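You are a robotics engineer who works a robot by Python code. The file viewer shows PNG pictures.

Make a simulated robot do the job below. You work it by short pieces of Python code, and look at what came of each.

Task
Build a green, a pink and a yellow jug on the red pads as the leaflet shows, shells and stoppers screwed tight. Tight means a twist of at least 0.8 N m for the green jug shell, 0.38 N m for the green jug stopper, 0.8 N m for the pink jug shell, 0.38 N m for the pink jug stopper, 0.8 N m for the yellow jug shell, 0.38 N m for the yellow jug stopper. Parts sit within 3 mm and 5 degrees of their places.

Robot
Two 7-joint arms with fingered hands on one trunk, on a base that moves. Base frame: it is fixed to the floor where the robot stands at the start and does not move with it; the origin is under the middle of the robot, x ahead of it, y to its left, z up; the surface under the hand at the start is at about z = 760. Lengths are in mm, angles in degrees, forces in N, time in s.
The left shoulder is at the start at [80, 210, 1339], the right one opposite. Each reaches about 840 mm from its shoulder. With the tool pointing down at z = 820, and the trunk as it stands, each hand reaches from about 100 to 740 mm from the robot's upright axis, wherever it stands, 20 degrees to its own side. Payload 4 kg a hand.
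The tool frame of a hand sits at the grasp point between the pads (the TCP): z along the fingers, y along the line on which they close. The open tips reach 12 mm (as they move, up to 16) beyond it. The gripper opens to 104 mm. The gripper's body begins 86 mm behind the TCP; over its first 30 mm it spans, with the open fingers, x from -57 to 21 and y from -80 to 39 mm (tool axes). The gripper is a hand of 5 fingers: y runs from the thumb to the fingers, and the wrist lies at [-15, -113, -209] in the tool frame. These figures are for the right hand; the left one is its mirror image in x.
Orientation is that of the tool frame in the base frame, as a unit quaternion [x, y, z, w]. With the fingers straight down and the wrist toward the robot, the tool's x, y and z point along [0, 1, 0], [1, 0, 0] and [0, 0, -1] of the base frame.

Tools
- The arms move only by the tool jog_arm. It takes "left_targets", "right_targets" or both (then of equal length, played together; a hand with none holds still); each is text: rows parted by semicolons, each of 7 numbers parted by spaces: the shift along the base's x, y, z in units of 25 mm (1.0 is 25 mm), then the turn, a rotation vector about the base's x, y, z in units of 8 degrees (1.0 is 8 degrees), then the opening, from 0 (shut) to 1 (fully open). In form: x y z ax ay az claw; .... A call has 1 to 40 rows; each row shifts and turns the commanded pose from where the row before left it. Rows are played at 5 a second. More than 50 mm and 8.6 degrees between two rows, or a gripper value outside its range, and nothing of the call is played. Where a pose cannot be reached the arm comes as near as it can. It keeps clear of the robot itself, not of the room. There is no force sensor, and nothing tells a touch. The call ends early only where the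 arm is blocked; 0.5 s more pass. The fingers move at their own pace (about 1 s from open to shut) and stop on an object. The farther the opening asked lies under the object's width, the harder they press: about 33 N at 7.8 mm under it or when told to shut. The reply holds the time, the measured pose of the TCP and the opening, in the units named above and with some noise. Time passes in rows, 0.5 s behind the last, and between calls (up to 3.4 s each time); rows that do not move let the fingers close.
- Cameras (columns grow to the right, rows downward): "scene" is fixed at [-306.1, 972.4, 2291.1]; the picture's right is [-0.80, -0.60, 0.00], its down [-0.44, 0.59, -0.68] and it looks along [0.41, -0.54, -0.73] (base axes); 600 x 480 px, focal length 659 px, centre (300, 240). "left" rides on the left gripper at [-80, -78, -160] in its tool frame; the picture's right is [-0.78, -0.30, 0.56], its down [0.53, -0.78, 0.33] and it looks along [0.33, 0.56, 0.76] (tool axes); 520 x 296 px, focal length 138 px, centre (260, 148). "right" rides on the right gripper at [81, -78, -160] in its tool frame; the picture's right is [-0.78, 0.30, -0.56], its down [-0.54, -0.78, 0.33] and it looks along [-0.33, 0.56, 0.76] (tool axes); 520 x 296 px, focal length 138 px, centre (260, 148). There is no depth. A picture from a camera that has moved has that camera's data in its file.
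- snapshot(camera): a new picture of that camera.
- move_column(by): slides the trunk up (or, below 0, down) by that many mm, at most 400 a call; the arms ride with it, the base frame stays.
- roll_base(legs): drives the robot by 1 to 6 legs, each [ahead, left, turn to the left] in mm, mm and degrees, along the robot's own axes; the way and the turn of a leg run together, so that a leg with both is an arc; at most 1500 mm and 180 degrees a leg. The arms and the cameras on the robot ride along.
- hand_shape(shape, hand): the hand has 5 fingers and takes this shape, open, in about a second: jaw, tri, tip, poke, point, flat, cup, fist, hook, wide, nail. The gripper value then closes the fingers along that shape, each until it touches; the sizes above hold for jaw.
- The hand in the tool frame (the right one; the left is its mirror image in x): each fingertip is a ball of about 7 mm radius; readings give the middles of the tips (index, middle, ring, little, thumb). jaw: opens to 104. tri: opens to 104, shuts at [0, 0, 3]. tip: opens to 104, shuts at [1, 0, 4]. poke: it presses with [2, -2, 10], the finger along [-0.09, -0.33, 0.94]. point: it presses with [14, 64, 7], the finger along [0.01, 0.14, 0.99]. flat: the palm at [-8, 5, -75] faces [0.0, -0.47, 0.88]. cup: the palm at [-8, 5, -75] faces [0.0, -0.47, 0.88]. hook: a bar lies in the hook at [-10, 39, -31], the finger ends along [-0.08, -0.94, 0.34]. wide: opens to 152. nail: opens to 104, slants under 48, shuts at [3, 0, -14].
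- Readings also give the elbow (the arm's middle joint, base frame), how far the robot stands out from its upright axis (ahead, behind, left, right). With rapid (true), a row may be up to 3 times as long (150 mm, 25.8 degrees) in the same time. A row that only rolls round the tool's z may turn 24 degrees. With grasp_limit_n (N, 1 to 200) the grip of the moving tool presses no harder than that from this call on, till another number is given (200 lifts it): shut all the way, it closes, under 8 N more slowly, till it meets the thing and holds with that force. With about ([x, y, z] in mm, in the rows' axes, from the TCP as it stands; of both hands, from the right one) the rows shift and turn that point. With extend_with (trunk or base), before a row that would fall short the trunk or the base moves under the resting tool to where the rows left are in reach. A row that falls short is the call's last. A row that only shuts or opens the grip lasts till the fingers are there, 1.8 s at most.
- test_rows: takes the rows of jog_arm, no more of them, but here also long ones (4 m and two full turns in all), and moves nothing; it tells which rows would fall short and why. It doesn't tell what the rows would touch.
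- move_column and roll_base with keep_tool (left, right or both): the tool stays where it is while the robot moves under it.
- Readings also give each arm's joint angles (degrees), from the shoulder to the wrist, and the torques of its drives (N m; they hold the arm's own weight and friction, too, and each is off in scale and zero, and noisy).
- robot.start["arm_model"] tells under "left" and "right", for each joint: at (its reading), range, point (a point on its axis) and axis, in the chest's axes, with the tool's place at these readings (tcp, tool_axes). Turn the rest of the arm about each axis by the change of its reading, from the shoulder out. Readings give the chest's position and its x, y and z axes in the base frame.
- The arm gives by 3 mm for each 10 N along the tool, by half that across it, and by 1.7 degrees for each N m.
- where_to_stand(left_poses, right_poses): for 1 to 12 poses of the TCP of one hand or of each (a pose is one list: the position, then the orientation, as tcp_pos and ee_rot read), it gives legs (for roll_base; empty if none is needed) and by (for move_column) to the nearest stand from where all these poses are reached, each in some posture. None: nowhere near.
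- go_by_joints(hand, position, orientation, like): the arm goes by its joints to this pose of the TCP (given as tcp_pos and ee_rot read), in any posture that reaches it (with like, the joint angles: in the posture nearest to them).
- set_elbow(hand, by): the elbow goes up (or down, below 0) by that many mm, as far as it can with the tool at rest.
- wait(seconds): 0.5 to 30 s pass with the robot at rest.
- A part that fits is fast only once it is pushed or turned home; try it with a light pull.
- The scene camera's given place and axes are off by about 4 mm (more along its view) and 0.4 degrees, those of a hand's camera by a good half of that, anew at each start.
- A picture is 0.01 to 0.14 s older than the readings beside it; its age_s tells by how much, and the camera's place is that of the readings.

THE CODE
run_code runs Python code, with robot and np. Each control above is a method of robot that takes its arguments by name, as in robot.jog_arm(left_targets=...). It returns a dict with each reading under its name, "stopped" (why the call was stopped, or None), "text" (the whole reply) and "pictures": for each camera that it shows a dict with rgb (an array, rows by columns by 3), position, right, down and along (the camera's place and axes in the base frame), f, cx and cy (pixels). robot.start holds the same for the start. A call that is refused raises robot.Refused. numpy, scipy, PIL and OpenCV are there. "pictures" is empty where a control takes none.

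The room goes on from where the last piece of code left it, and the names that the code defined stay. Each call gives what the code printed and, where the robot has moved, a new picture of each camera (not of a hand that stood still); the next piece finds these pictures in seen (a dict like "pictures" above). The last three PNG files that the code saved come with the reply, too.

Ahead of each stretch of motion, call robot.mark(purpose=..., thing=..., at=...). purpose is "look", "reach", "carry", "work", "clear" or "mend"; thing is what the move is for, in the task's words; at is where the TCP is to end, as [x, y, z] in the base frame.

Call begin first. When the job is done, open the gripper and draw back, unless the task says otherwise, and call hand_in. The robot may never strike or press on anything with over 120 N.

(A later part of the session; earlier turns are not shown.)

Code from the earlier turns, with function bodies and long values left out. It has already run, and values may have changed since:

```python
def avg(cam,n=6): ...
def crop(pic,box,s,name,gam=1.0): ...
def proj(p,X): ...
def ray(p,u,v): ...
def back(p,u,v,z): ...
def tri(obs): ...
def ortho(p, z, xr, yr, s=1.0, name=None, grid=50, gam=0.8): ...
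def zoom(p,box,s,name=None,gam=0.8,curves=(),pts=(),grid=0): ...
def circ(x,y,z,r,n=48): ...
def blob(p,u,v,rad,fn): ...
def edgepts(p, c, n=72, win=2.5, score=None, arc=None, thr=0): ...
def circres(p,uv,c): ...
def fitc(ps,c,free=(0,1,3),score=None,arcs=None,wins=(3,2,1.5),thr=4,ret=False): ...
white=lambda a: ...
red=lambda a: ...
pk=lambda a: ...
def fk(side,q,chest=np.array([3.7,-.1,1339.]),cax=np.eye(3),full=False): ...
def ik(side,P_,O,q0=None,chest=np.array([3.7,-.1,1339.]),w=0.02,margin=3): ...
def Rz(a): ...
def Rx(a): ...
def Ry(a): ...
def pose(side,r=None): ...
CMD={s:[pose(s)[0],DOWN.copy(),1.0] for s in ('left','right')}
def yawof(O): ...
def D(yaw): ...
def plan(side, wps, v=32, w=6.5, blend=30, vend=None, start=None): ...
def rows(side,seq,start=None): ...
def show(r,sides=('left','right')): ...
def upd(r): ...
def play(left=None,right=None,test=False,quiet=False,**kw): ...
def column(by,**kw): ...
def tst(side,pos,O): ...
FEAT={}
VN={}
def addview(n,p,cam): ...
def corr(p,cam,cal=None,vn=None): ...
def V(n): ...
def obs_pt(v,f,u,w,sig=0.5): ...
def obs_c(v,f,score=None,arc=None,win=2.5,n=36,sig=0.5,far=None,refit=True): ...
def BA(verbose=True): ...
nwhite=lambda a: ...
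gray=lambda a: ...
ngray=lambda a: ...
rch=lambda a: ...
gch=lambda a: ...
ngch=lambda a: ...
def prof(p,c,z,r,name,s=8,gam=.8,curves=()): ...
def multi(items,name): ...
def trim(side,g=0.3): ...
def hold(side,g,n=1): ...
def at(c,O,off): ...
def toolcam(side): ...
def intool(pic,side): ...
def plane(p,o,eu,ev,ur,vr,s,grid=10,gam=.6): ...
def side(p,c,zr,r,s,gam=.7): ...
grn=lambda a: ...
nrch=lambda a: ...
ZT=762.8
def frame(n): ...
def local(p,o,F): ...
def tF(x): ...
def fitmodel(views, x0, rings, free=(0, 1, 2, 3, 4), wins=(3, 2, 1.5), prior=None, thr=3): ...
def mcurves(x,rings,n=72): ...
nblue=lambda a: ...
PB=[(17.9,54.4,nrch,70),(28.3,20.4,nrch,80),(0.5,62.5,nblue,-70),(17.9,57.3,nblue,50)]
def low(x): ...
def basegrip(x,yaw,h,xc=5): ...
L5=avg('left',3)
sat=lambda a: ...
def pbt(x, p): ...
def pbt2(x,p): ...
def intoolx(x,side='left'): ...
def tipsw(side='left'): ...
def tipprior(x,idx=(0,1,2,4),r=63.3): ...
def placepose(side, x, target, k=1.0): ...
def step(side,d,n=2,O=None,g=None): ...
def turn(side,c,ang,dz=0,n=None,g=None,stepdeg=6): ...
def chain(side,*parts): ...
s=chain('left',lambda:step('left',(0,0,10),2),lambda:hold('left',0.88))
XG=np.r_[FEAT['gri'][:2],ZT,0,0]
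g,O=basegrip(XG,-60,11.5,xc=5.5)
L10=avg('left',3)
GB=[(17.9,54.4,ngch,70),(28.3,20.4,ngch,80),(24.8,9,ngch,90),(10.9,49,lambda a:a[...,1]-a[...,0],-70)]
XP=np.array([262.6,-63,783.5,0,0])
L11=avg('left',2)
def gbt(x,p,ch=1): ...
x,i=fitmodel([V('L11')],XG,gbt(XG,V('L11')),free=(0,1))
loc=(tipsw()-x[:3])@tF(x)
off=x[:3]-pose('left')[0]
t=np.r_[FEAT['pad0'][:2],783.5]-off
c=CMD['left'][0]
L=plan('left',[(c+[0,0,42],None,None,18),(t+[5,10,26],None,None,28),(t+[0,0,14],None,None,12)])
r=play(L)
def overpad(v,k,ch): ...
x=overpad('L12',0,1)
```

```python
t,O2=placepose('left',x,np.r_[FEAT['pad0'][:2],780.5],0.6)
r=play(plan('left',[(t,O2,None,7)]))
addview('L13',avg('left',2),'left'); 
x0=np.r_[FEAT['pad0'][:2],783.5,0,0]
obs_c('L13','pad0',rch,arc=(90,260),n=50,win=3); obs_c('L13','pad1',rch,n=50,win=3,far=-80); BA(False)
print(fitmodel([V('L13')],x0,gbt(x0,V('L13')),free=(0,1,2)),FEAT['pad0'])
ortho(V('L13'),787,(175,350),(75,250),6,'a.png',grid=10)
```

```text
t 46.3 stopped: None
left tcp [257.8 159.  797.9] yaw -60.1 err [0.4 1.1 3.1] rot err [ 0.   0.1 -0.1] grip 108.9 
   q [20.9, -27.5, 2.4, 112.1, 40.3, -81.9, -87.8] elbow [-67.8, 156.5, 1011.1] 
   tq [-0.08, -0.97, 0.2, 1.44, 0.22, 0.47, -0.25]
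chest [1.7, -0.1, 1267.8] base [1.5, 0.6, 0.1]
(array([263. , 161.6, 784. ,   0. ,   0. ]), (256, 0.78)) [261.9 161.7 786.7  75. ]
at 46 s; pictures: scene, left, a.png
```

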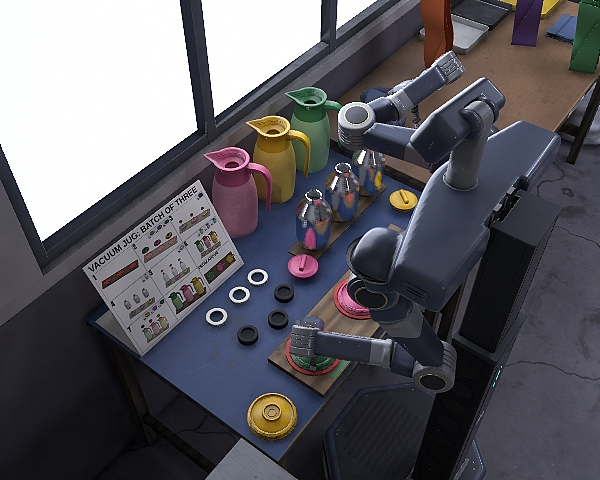

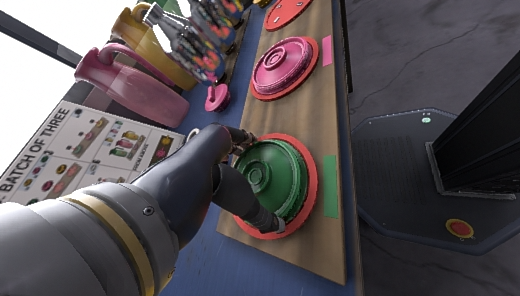

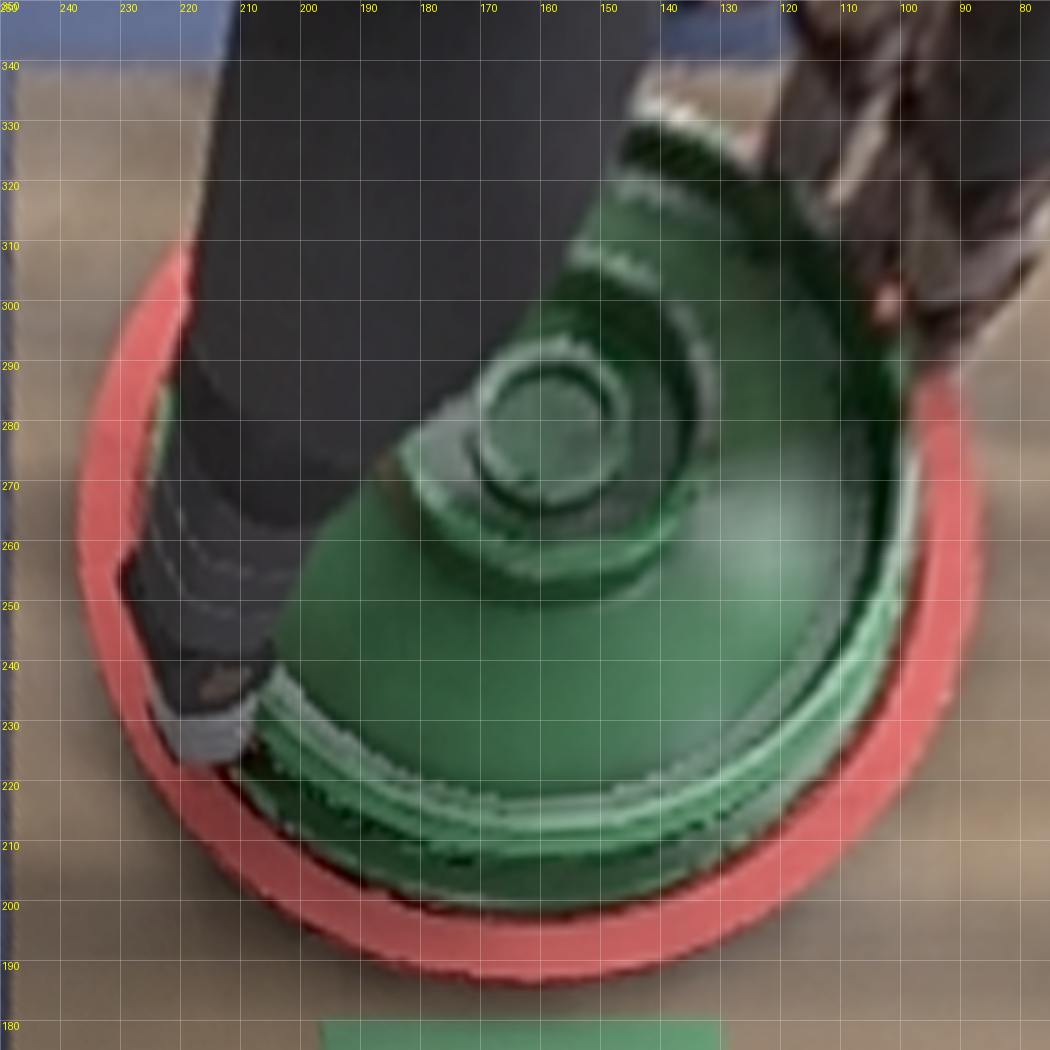

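```python
YB=[(17.9,54.4,nrch,None),(28.3,20.4,nrch,None),(24.8,9,nrch,None),(24.8,11.6,rch,None)]
for v in ('L10','L11'): obs_c(v,'pad0',rch,n=50,win=3,far=-90); obs_c(v,'sealo1',white); obs_c(v,'sealo2',white)
BA(False)
XY,i=fitmodel([V('L10'),V('L11')],(237.5,372.3,ZT,0,0),YB,free=(0,1)); print(XY,i)
robot.mark(purpose='clear',thing='green jug base',at=[258,159,840])
play(chain('left',lambda:step('left',(0,0,2.5),1),lambda:hold('left',0.88)),quiet=True)
robot.mark(purpose='reach',thing='yellow jug base',at=[233,368,776])
g,O=basegrip(XY,-50,11.5,xc=5.5)
c=CMD['left'][0]
L=plan('left',[(c+[0,3,48],None,None,22),(g+[3,-20,62],O,None),(g+[0,0,28],O,None,22),(g,O,None,12)])
play(L,test=True)
r=play(L)
r=play(hold('left',0.55),grasp_limit_n=14); print(r['left_fingertips'])
addview('L14',avg('left',2),'left')
x,i=fitmodel([V('L14')],XY,gbt(XY,V('L14'),0),free=(0,1)); print(x,i)
loc=(tipsw()-x[:3])@tF(x); print('tips r',np.hypot(loc[:,0],loc[:,1]),'h',loc[:,2])
multi([zoom(L11,(225,125,320,240),8,gam=.6),zoom(V('L14'),(225,125,320,240),8,gam=.6,curves=mcurves(x,PB))],'a.png')
```

```text
[236.8 371.9 762.8   0.    0. ] (371, 0.37)
15 rows; every row is in reach
left fingertips at the last pose, as now bent (base frame): [[275.0, 308.0, 784.0], [289.0, 318.0, 782.0], [300.0, 329.0, 786.0], [309.0, 343.0, 805.0], [184.0, 426.0, 781.0]]
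t 51.4 stopped: None
left tcp [232.5 367.1 774.5] yaw -50.0 err [-0.1 -1.3 -1.1] rot err [-0.   0.1  0. ] grip 134.1 
   q [30.7, -2.1, 39.1, 90.5, 35.3, -106.9, -115.0] elbow [61.9, 182.6, 968.9] 
   tq [0.13, 2.75, 0.28, 3.37, 0.97, -0.25, -0.03]
chest [1.6, -0.8, 1267.9] base [1.5, 0.6, 0.1]
t 52.7 stopped: None
left tcp [232.4 367.4 776.4] yaw -50.0 err [-0.2 -1.   0.8] rot err [0.1 0.2 0. ] grip 112.4 
   q [30.7, -2.2, 39.1, 90.7, 35.3, -107.0, -114.9] elbow [62.7, 184.9, 970.1] 
   tq [0.35, 2.4, 0.57, 2.89, 0.62, -0.4, -0.14]
chest [1.6, -1.2, 1267.9] base [1.5, 0.6, 0.1]
[[-6.0, 62.1, 0.9], [10.0, 62.6, 0.8], [28.0, 58.3, 0.1], [41.8, 50.4, -16.4], [-1.0, -64.4, -1.4]]
[236.4 371.  762.8   0.    0. ] (283, 0.77)
tips r [63.3 62.9 62.7 62.1 64.6] h [13.6 13.7 14.3 30.7 14.1]
at 53 s; pictures: scene, left, a.png
```

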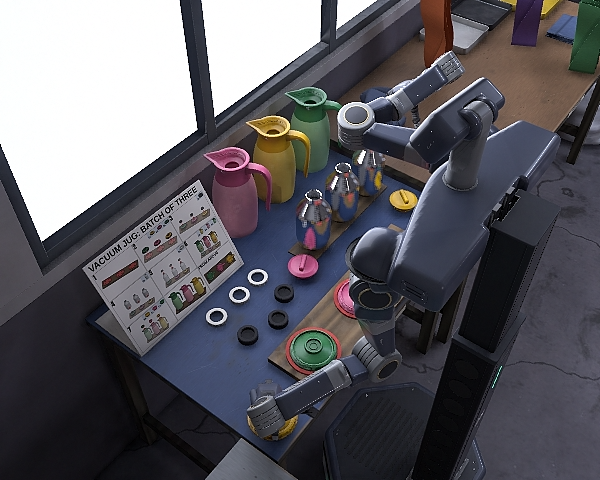

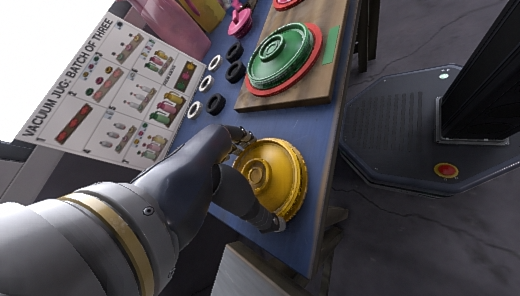

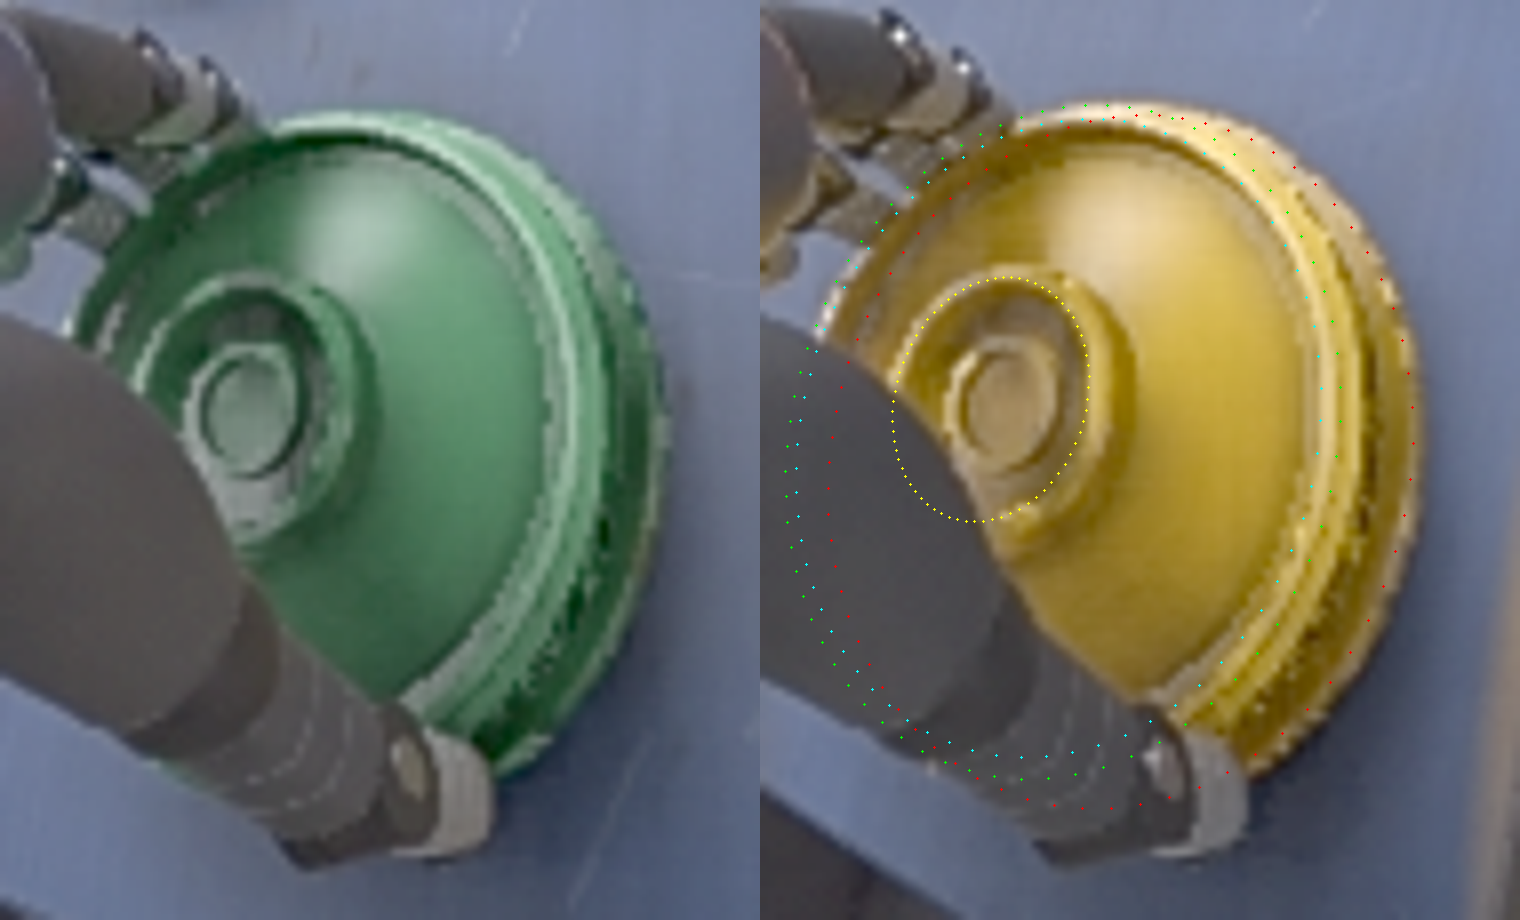

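```python
robot.mark(purpose='carry',thing='yellow jug base',at=[258,-291,797])
O2=Rz(-15)@O; off=Rz(-15)@(x[:3]-pose('left')[0])
t=np.r_[FEAT['pad2'][:2],783.5]-off
c=CMD['left'][0]
L=plan('left',[(c+[5,0,66],None,None,22),((285,160,850),None,None,38),((280,-64,850),Rz(-8)@O,None,38),(t+[2,18,48],O2,None,36),(t+[0,0,14],None,None,14)])
r=play(L,test=True)
if 'every row' in r['text']:
    r=play(L); print(r['left_fingertips'])
    x=overpad('L15',2,0)
```

```text
26 rows; every row is in reach
left fingertips at the last pose, as now bent (base frame): [[278.0, -349.0, 811.0], [293.0, -343.0, 810.0], [307.0, -331.0, 812.0], [316.0, -319.0, 828.0], [229.0, -233.0, 811.0]]
t 58.5 stopped: None
left tcp [ 258.3 -290.4  809.9] yaw -65.0 err [ 1.3 -0.  -1.2] rot err [-0.   0.3 -0. ] grip 112.1 
   q [-40.8, 32.7, -50.0, 65.9, 9.3, -53.1, 25.4] elbow [204.9, 123.0, 1009.1] 
   tq [1.05, 8.94, 3.12, 4.38, -0.27, 1.19, -0.14]
chest [1.9, -1.0, 1268.0] base [1.5, 0.6, 0.1]
[[-6.0, 62.1, 0.9], [10.6, 63.4, 3.3], [26.9, 58.1, 0.0], [42.6, 52.5, -17.4], [0.6, -63.5, -0.8]]
[ 0.2  0.2 -0.5 -0.   0.   0. ] pad [ 261.9 -288.1  786.4   75.2] part [ 263.5 -288.5  796.     0.7    0.6] (273, 0.77) dead reckoning [ 263.1 -287.9  796.3    0.     0. ]
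at 58 s; pictures: scene, left, a.png
```

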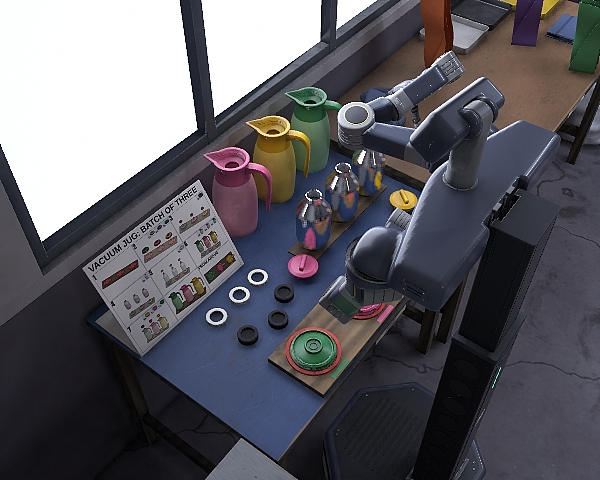

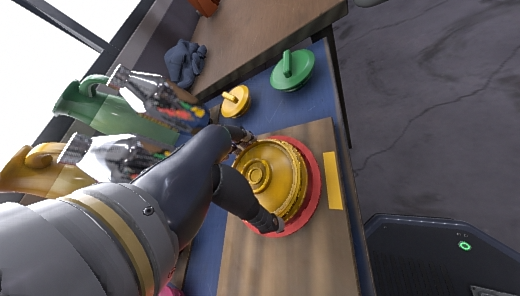

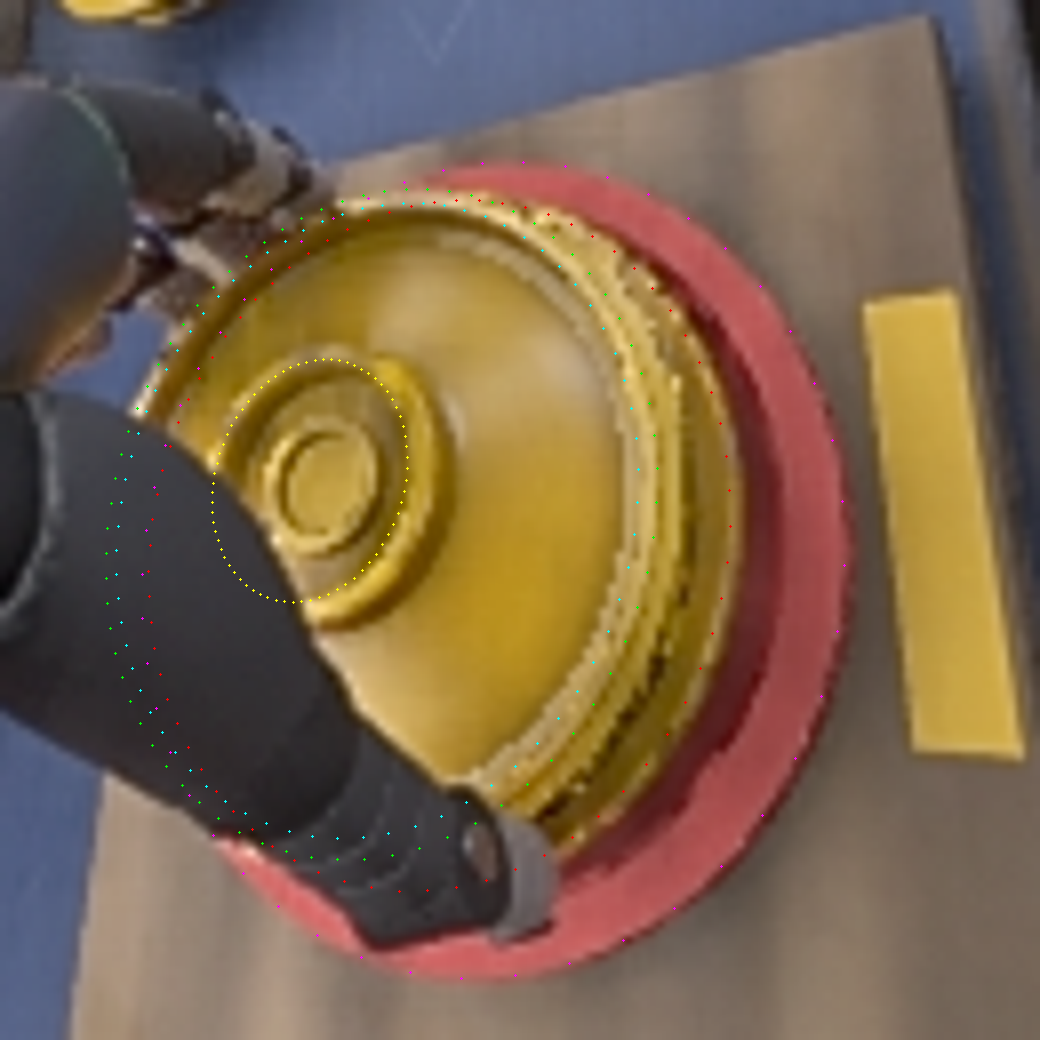

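```python
t,O2=placepose('left',x,np.r_[FEAT['pad2'][:2],780.3],0.6)
r=play(plan('left',[(t+[0,0,9],O2,None,7),(t,O2,None,7)]))
addview('L16',avg('left',2),'left'); 
x0=np.r_[FEAT['pad2'][:2],783.5,0,0]
obs_c('L16','pad2',rch,arc=(90,255),n=50,win=3); BA(False)
print(fitmodel([V('L16')],x0,gbt(x0,V('L16'),0),free=(0,1,2)),FEAT['pad2'])
ortho(V('L16'),787,(175,350),(-375,-200),5,'a.png',grid=10)
# cushions
ctop=lambda a:a[...,0]-a[...,2]
for i,c in enumerate([(442,226),(408,134),(452,50)]):
    vs=[v for v in ('L0','L1','L2','L4','L6','L10','L11','R0','S6') if not(i==0 and v in('L4','L6')) and not (i==2 and v=='L2')]
    ps=[V(v) for v in vs]; arcs=[]
    for p in ps:
        a=np.degrees(np.arctan2(c[1]-p['position'][1],c[0]-p['position'][0])); arcs.append((a-80,a+80))
    print(i,'top',fitc(ps,(*c,780,28.5),free=(0,1,2,3),score=ctop,arcs=arcs,wins=(3,2),thr=2),'inner',fitc(ps,(*c,780,19),free=(0,1,2,3),score=ngray,arcs=arcs,wins=(3,2),thr=2),'bottom',fitc(ps,(*c,763,28.5),free=(0,1,2,3),score=ctop,arcs=[(a+190,b+170) for a,b in arcs],wins=(3,2),thr=2))
multi([zoom(V('L2'),(300,0,400,115),8,gam=.45),zoom(V('L5'),(265,70,325,145),12,gam=.45)],'b.png')
```

```text
t 59.7 stopped: None
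left tcp [ 255.8 -291.1  798.5] yaw -65.0 err [ 0.6 -1.2  3.1] rot err [-0.1  0.3 -0. ] grip 111.3 
   q [-41.4, 31.7, -50.1, 64.3, 7.8, -50.6, 26.3] elbow [199.5, 127.4, 1006.6] 
   tq [-0.27, 6.92, 1.79, 2.81, 0.34, 0.6, -0.13]
chest [2.9, -0.3, 1268.6] base [1.5, 0.6, 0.1]
(array([ 262.1, -288.7,  783. ,    0. ,    0. ]), (238, 0.71)) [ 261.9 -288.3  786.3   75.2]
0 top (array([442.3, 222.7, 777.5,  28.6]), (504, 0.31)) inner (array([443.8, 222. , 778.2,  19. ]), (504, 0.69)) bottom (array([442.5, 222.9, 760.9,  28.7]), (504, 0.33))
1 top (array([408.2, 130. , 777.8,  28.5]), (626, 0.31)) inner (array([409.2, 129.3, 776.8,  19.6]), (648, 0.58)) bottom (array([408.1, 130. , 760.9,  28.6]), (621, 0.38))
2 top (array([451.7,  46.6, 777.8,  28.5]), (556, 0.39)) inner (array([452.9,  46.3, 776.6,  19.6]), (575, 0.6)) bottom (array([451.8,  46.7, 761.4,  28.5]), (565, 0.41))
at 60 s; pictures: scene, left, a.png, b.png
```

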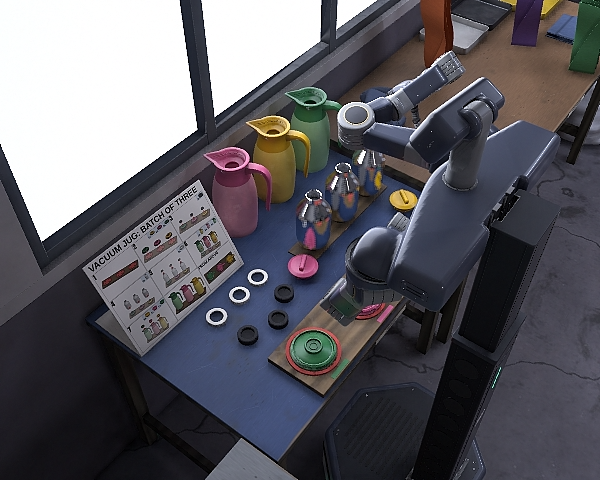

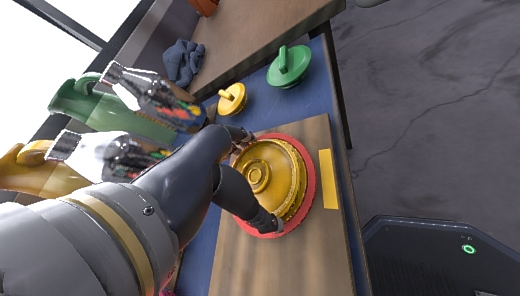

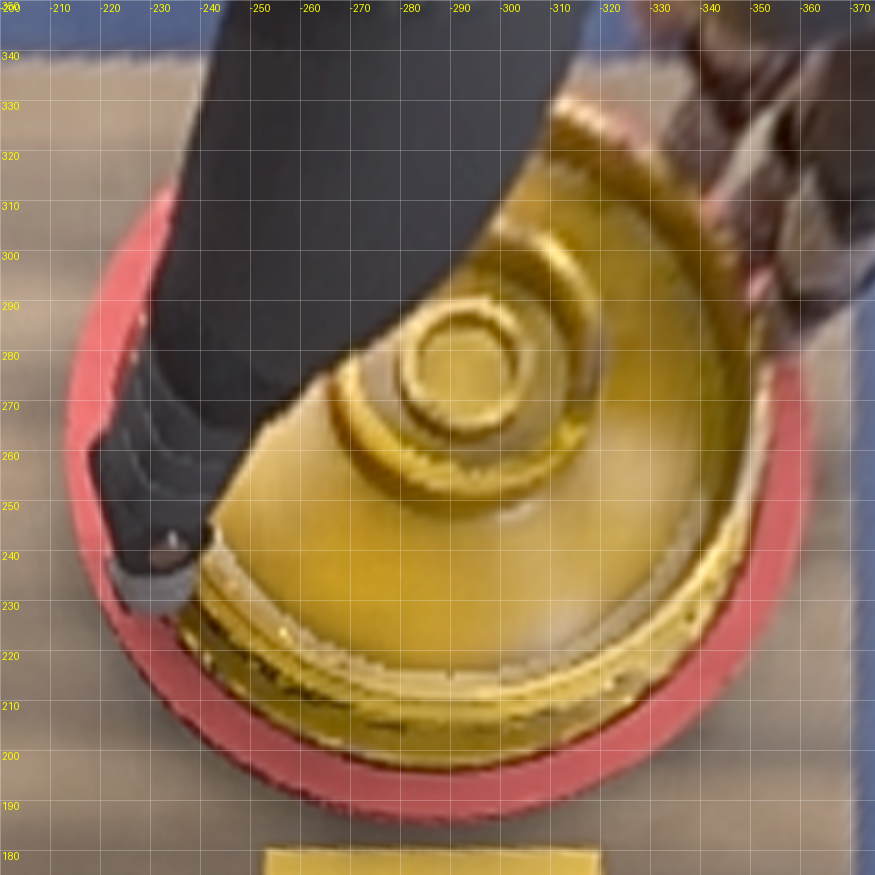

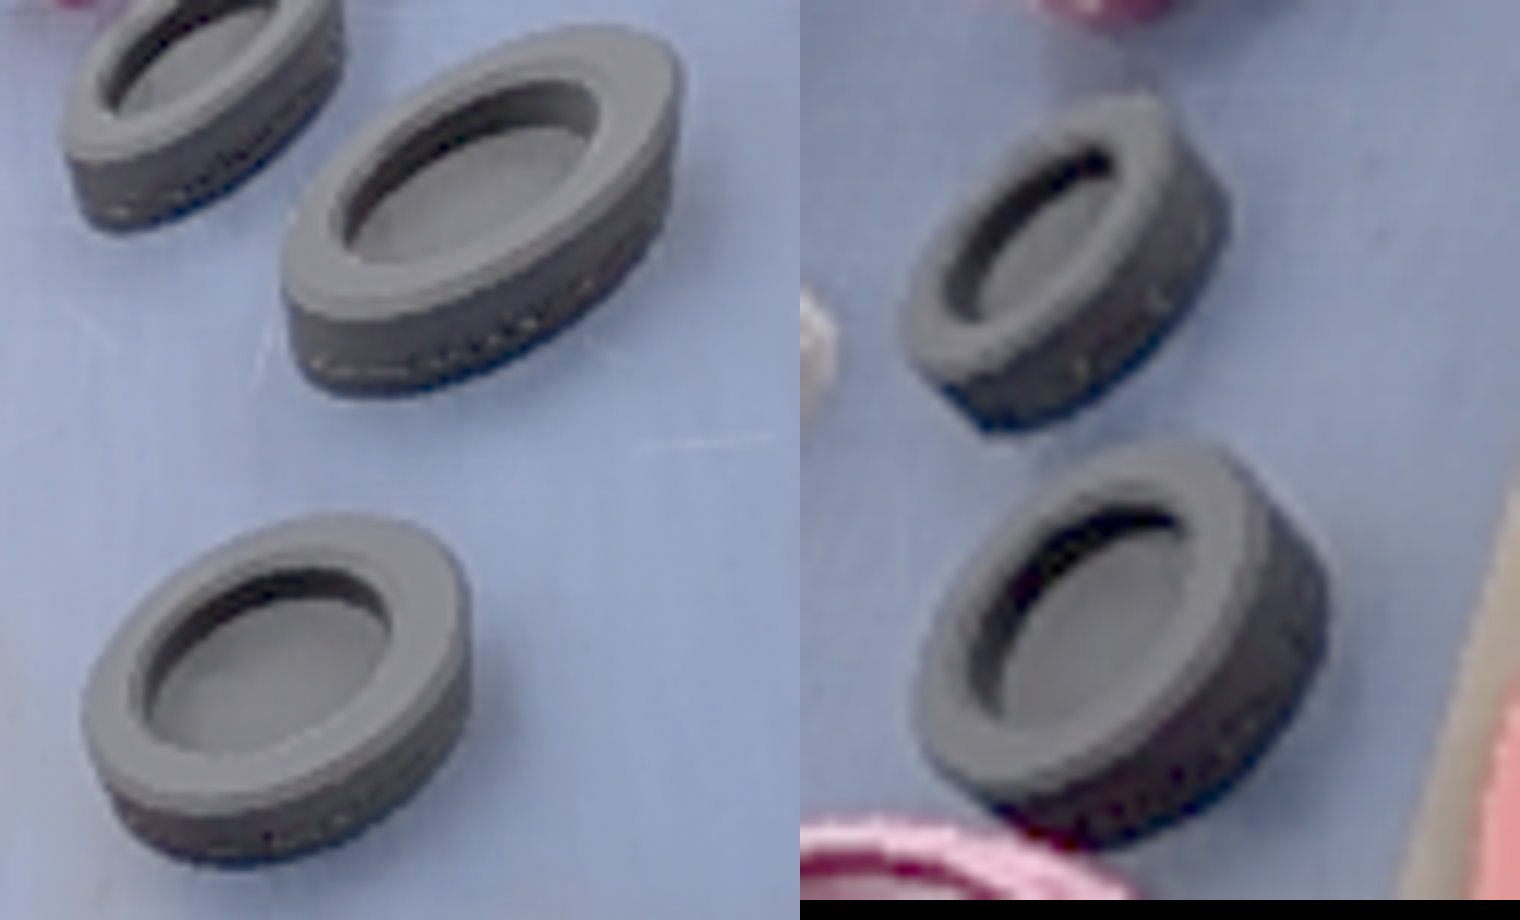

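```python
ZT=761.3
CUS=[(442.4,222.8),(408.2,130.0),(451.7,46.6)]
robot.mark(purpose='clear',thing='yellow jug base',at=[270,-260,860])
s=chain('left',lambda:step('left',(0,0,2.5),1),lambda:hold('left',0.86)); play(s,quiet=True)
c=CMD['left'][0]
r=play(plan('left',[(c+[0,0,40],None,None,22),(c+[25,60,75],D(-60),0.68)]),quiet=True)
addview('L17',avg('left',2),'left')
robot.mark(purpose='reach',thing='cushion',at=[450,45,777])
r=upd(robot.hand_shape(shape='tri',hand='left')); print(r['left_fingertips'],r['left_grip_width']); CMD['left'][2]=1.0
O=D(-45); g=at((*CUS[2],812),O,(1,0,0))
r=play(plan('left',[(g+[-60,-40,50],O,0.8),(g,O,0.76,24)])); print(r['left_fingertips'])
addview('L18',avg('left',2),'left')
zoom(V('L18'),(200,90,360,240),7,'a.png',gam=.6,curves=[circ(*CUS[2],778,28.5),circ(*CUS[2],761,28.5)])
zoom(V('L17'),(200,90,360,240),7,'b.png',gam=.6,curves=mcurves(np.r_[FEAT['pad2'][:2],783,0,0],PB)+[circ(*FEAT['pad2'])])
```

```text
[[-8.9, 59.0, 2.5], [8.6, 59.1, 4.1], [24.5, -7.7, -51.8], [36.9, -9.1, -55.5], [0.4, -58.1, 1.0]] 102.5
t 67.7 stopped: None
left tcp [450.6  47.9 811.6] yaw -45.0 err [-0.4  2.  -0.4] rot err [0. 0. 0.] grip 79.8 
   q [10.0, 6.6, -26.0, 90.5, 21.8, -64.2, -32.2] elbow [94.0, 224.1, 969.5] 
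   tq [0.39, 4.78, 1.02, 4.25, 0.46, 1.05, -0.03]
chest [2.2, 0.6, 1268.9] base [1.5, 0.6, 0.1]
[[-9.5, 46.9, 3.7], [8.6, 46.4, 4.3], [25.1, -6.8, -55.4], [37.2, -8.4, -62.6], [0.2, -46.7, 3.0]]
at 68 s; pictures: scene, left, a.png, b.png
```

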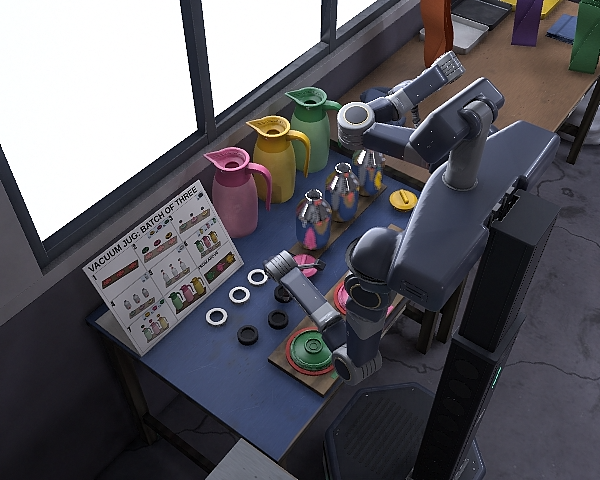

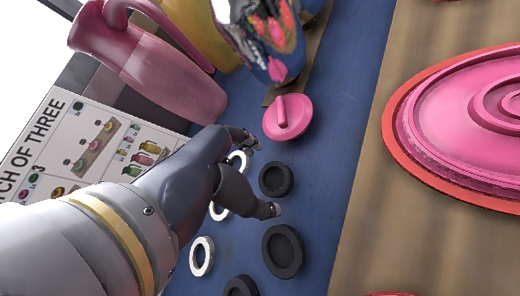

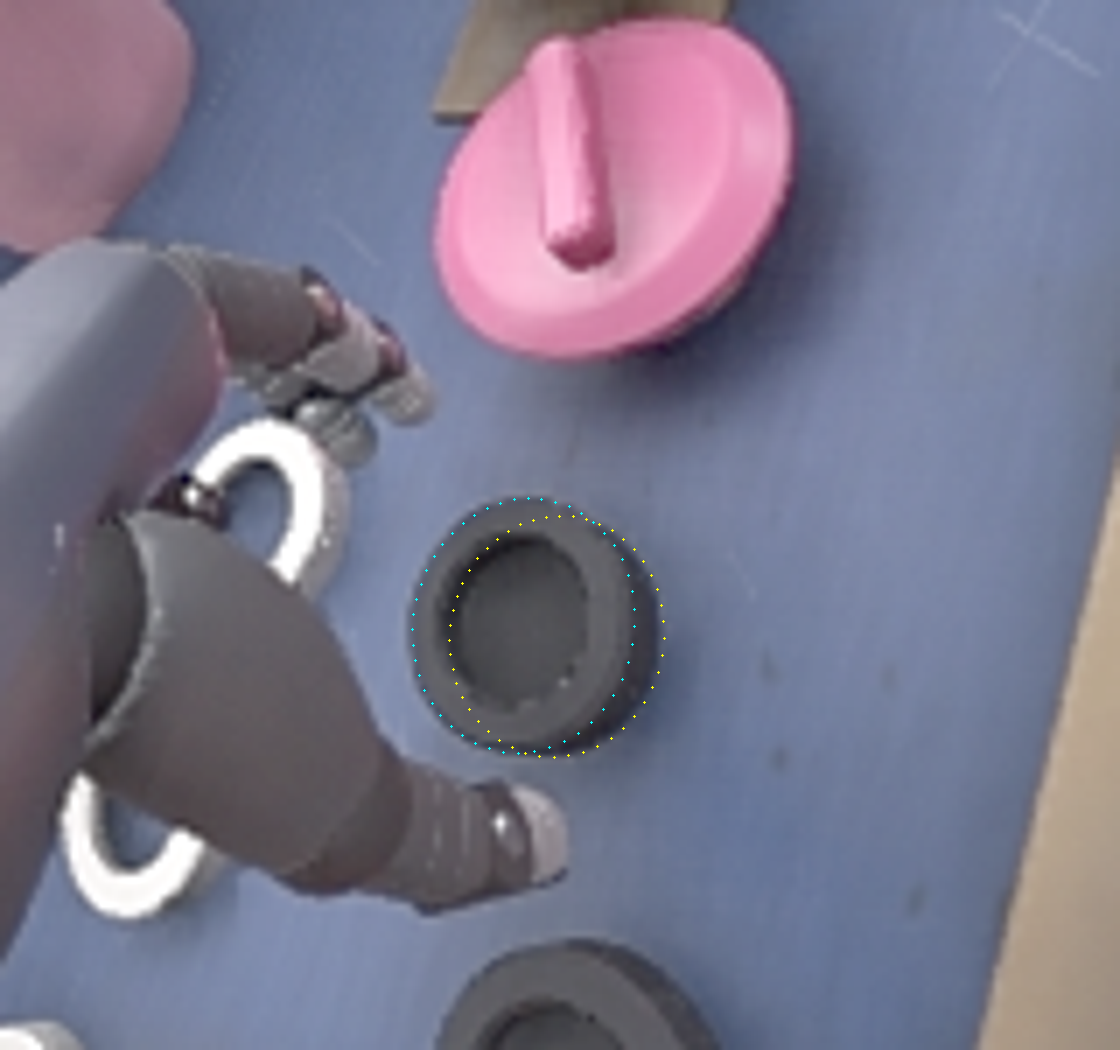

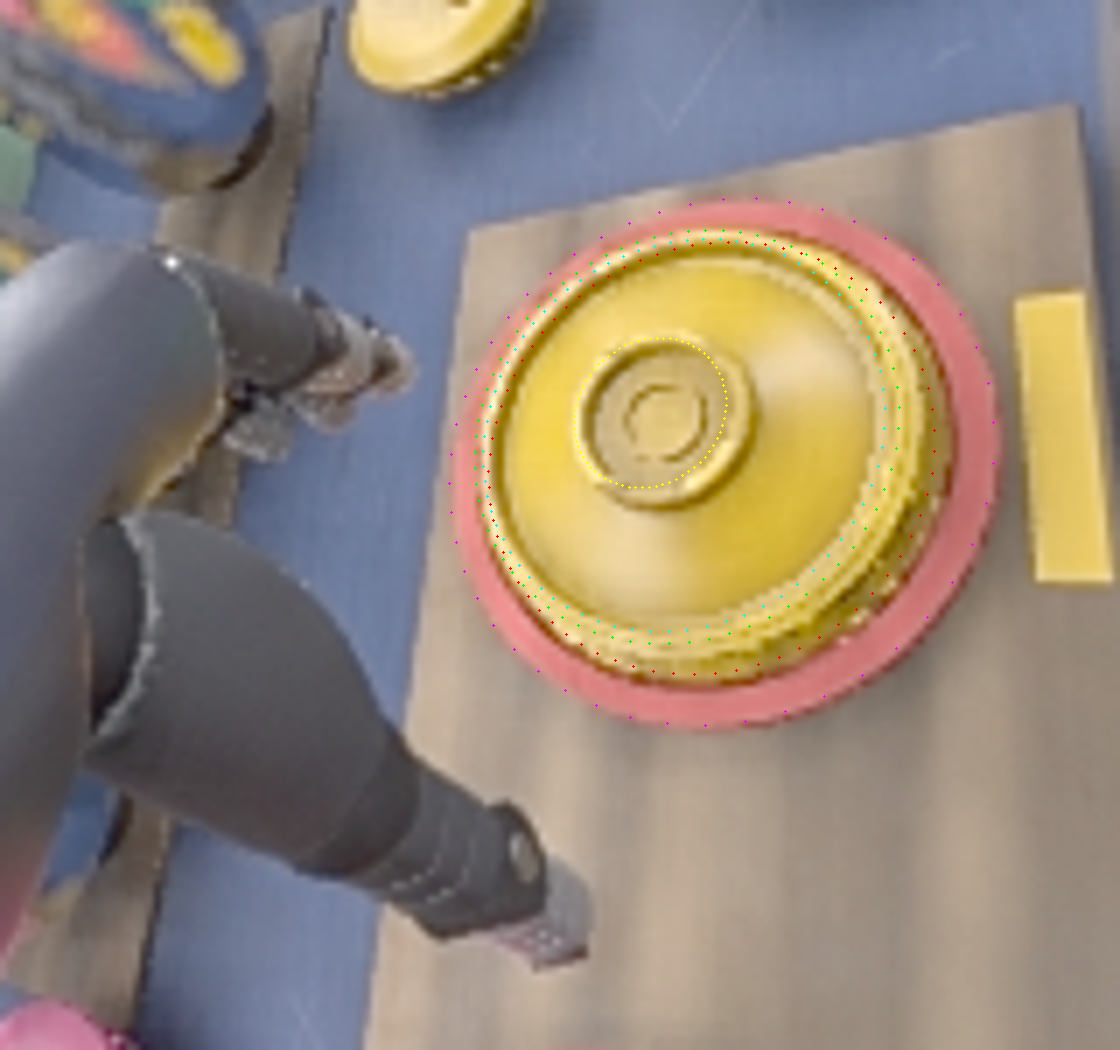

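```python
def cusfit(v,c,z0,free=(0,1),sides=True):
    p=V(v); a=np.degrees(np.arctan2(c[1]-p['position'][1],c[0]-p['position'][0]))
    rings=[(16.7,28.5,ctop,80),(0,28.6,ctop,-80)]
    return fitmodel([p],(c[0],c[1],z0,0,0),rings,free=free,thr=2)
print(cusfit('L18',CUS[2],ZT))
trim('left',0.25)
g=at((*CUS[2],773.8),O,(0,0,0))
play(plan('left',[(g,O,None,14)]),quiet=True)
r=play(hold('left',0.3),grasp_limit_n=22); print(r['left_fingertips'])
addview('L19',avg('left',2),'left'); print(cusfit('L19',CUS[2],ZT))
zoom(V('L19'),(225,130,315,220),12,'a.png',gam=.5,curves=[circ(*CUS[2],778,28.5),circ(*CUS[2],761.3,28.5)])
```

```text
(array([452.7,  46.8, 761.3,   0. ,   0. ]), (96, 0.42))
t 70.3 stopped: None
left tcp [451.5  45.1 773.3] yaw -45.0 err [-0.2 -1.5 -0.5] rot err [0. 0. 0.] grip 46.9 
   q [9.7, 5.9, -25.9, 83.8, 22.8, -57.3, -35.1] elbow [88.6, 220.0, 967.2] 
   tq [0.42, 5.36, 0.97, 4.37, 0.56, 0.94, -0.09]
chest [2.3, 0.6, 1268.9] base [1.5, 0.6, 0.1]
[[-8.7, 30.5, 4.3], [7.9, 30.5, 3.9], [25.2, -7.4, -59.5], [36.0, -8.1, -67.0], [-1.0, -34.1, 2.5]]
(array([451.7,  48.4, 761.3,   0. ,   0. ]), (55, 0.64))
at 70 s; pictures: scene, left, a.png
```

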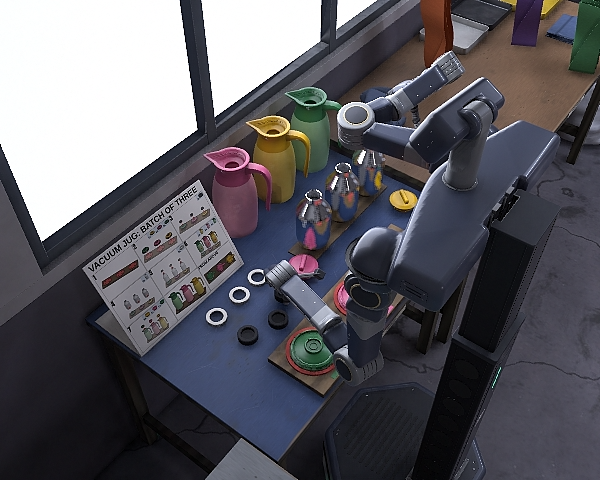

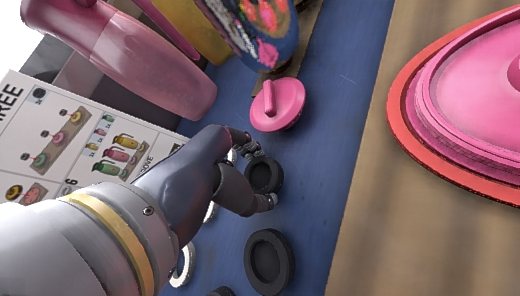

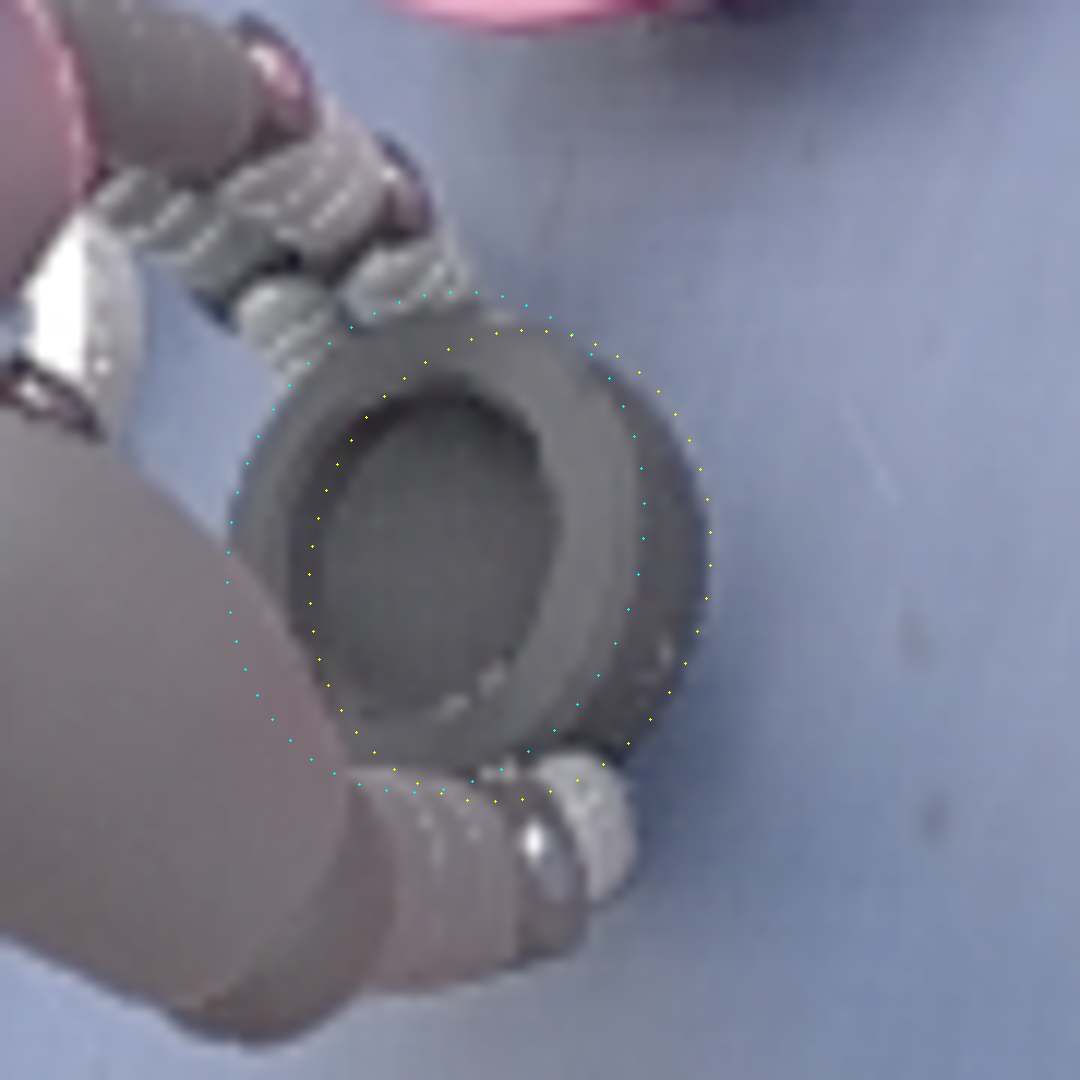

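```python
xc,_=cusfit('L19',CUS[2],ZT); P_,Om=pose('left'); offT=Om.T@(xc[:3]-P_); print('in tool',offT)
obs_c('L17','pad2',rch,n=60); obs_c('L18','pad1',rch,n=40,far=-70); obs_c('L18','sealo0',white); obs_c('L18','seali0',nwhite);obs_c('L19','pad1',rch,n=40,far=-70); BA(False)
YB2=[(17.9,54.2,nrch,70),(28.3,20,nrch,80),(24.8,9,nrch,90),(24.8,11.8,rch,-80)]
ZB=782.6
XB2,i=fitmodel([V('L17')],np.r_[FEAT['pad2'][:2],ZB,0,0],YB2,free=(0,1)); print(XB2,i,FEAT['pad2'])
robot.mark(purpose='carry',thing='cushion',at=[262,-288,820])
O2=D(-65); t=np.r_[XB2[:2],ZB+28.3+14]-O2@offT
c=CMD['left'][0]
L=plan('left',[(c+[-10,0,62],None,None,24),((300,-150,858),D(-57),None,38),(t+[3,8,14],O2,None,34),(t,O2,None,12)])
r=play(L); print(r['left_fingertips'])
addview('L20',avg('left',3),'left')
x0=np.r_[pose('left')[0]+pose('left')[1]@offT,0,0]; print(x0)
zoom(V('L20'),(215,115,345,245),9,'a.png',gam=.7,curves=mcurves(XB2,PB)+mcurves(x0,[(0,28.5),(16.7,28.5)]))
```

```text
in tool [ 2.5 -2.2 12. ]
[ 261.4 -288.3  782.6    0.     0. ] (191, 0.71) [ 261.8 -288.   786.4   75.2]
t 74.1 stopped: None
left tcp [ 260.1 -292.2  836.3] yaw -65.0 err [ 0.1 -0.9 -0.6] rot err [-0.1  0.1 -0. ] grip 45.2 
   q [-40.3, 34.7, -50.1, 69.0, 11.2, -58.1, 25.1] elbow [213.0, 116.8, 1018.0] 
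   tq [0.55, 9.56, 3.43, 3.97, -0.29, 1.22, -0.06]
chest [3.1, -1.1, 1268.8] base [1.5, 0.6, 0.1]
[[-8.7, 30.5, 4.3], [8.3, 30.5, 3.8], [24.6, -4.4, -65.4], [37.3, -5.7, -70.6], [-0.1, -34.2, 2.9]]
[ 261.4 -289.2  824.3    0.     0. ]
at 74 s; pictures: scene, left, a.png
```

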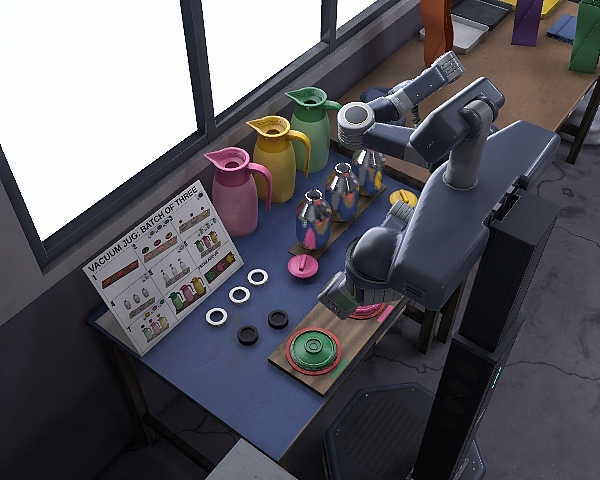

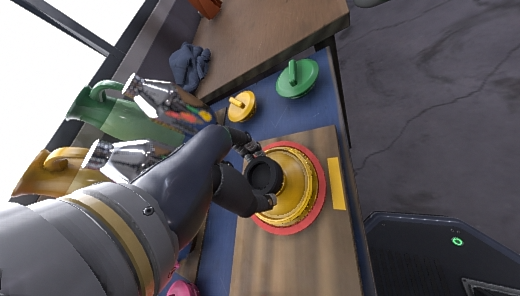

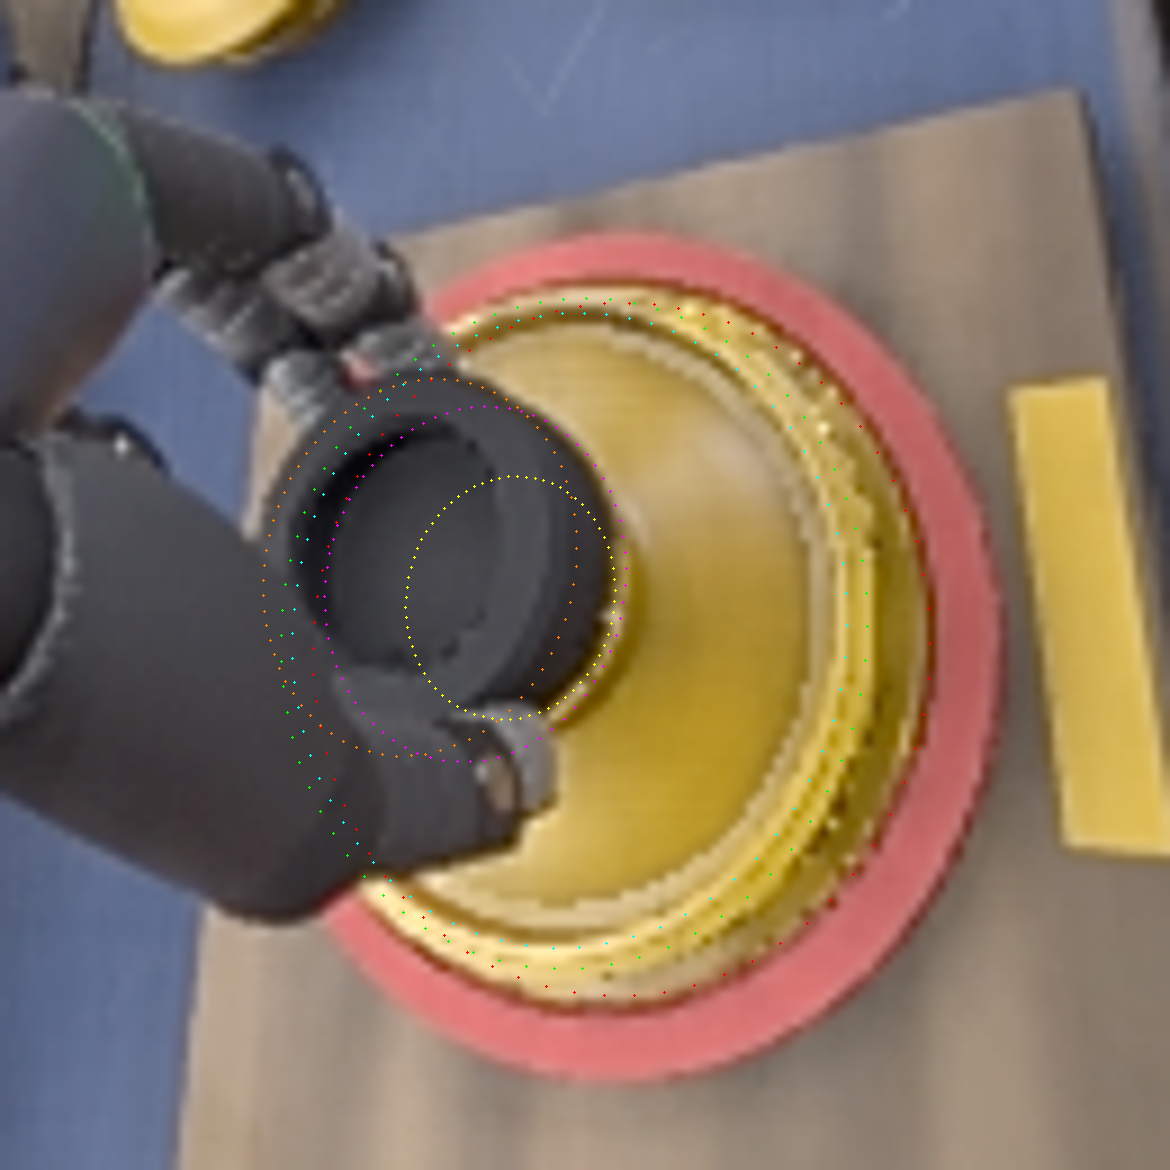

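```python
def cusr(x,p,RRc=None):
    q=local(p,x[:3],tF(x)); a=np.degrees(np.arctan2(-q['position'][1],-q['position'][0]))
    L=[(16.7,28.3,ngray,(a-15,a+10)),(16.7,28.3,ngray,(a-100,a-70)),(0,28.5,ngray,(a-205,a-110)),(16.7,18.5,ngray,(a-80,a+20)),(15.2,28.5,gray,(a-200,a-130)),(16.7,18.5,ngray,(a-190,a-100)),(8.7,17.5,gray,(a-60,a+20))]
    if RRc is not None: L=[(l[0],r,l[2],l[3]) for l,r in zip(L,RRc)]
    return L
p=V('L19'); xc,_=cusfit('L19',CUS[2],ZT); RRc=[]
for z,r_,sc,arc in cusr(xc,p):
    c,i=fitc(p,(xc[0],xc[1],ZT+z,r_),free=(3,),score=sc,arcs=[arc],wins=(2.5,1.5),thr=1); print(z,r_,c,i); RRc.append(c[3])
print(fitmodel([p],xc,cusr(xc,p,RRc),thr=1,wins=(2,1.5)))
obs_c('L20','pad2',rch,arc=(60,270),n=60); BA(False); print(VN['L20'])
p=V('L20')
xb,i=fitmodel([p],XB2,[(17.9,54.2,nrch,(-100,-50)),(10.9,48.8,lambda a:a[...,0]-a[...,2],(120,250)),(17.9,54.2,nrch,(70,110))],free=(0,1)); print('base',xb,i)
for pr in (None,lambda x:np.r_[(x[2]-x0[2])/1.5,x[3:]/3]):
    x,i=fitmodel([p],x0,cusr(x0,p,RRc),thr=1,wins=(3,2,1.5),prior=pr); print(x,i,intoolx(x))
    loc=(tipsw()-x[:3])@tF(x); print('tips r',np.hypot(loc[:,0],loc[:,1]),'h',loc[:,2])
multi([zoom(V('L19'),(235,145,300,210),13,gam=.5),zoom(p,(235,145,300,210),13,gam=.5,curves=mcurves(x,[(0,28.5),(16.7,28.3),(16.7,18.5)]))],'a.png')
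```

```text
16.7 28.3 [451.3  47.6 778.   29. ] (72, 0.21)
16.7 28.3 [451.3  47.6 778.   29.3] (55, 0.2)
0 28.5 [451.3  47.6 761.3  28.8] (72, 0.14)
16.7 18.5 [451.3  47.6 778.   18.7] (59, 0.25)
15.2 28.5 [451.3  47.6 776.5  27.9] (72, 0.29)
16.7 18.5 [451.3  47.6 778.   19. ] (72, 0.42)
8.7 17.5 [451.3  47.6 770.   18.9] (72, 0.2)
(array([450.8,  47.9, 762.1,   1.3,   0.7]), (313, 0.65))
[ 1.1  0.7 -0.4 -0.1  0.1 -0. ]
base [ 262.9 -288.   782.6    0.     0. ] (134, 0.99)
[ 260.9 -289.3  825.1   -0.3    1.8] (308, 0.99) (array([ 2. , -2.3, 11.2]), array([ 0.,  0., -1.]))
tips r [34.5 33.3 20.7 33.3 32.1] h [ 6.9  7.9 77.2 82.7  7.9]
[ 261.  -289.4  825.    -0.2    1.7] (311, 0.98) (array([ 2. , -2.2, 11.2]), array([ 0.,  0., -1.]))
tips r [34.4 33.2 20.8 33.4 32.1] h [ 7.   8.  77.2 82.7  7.9]
at 74 s; pictures: a.png
```

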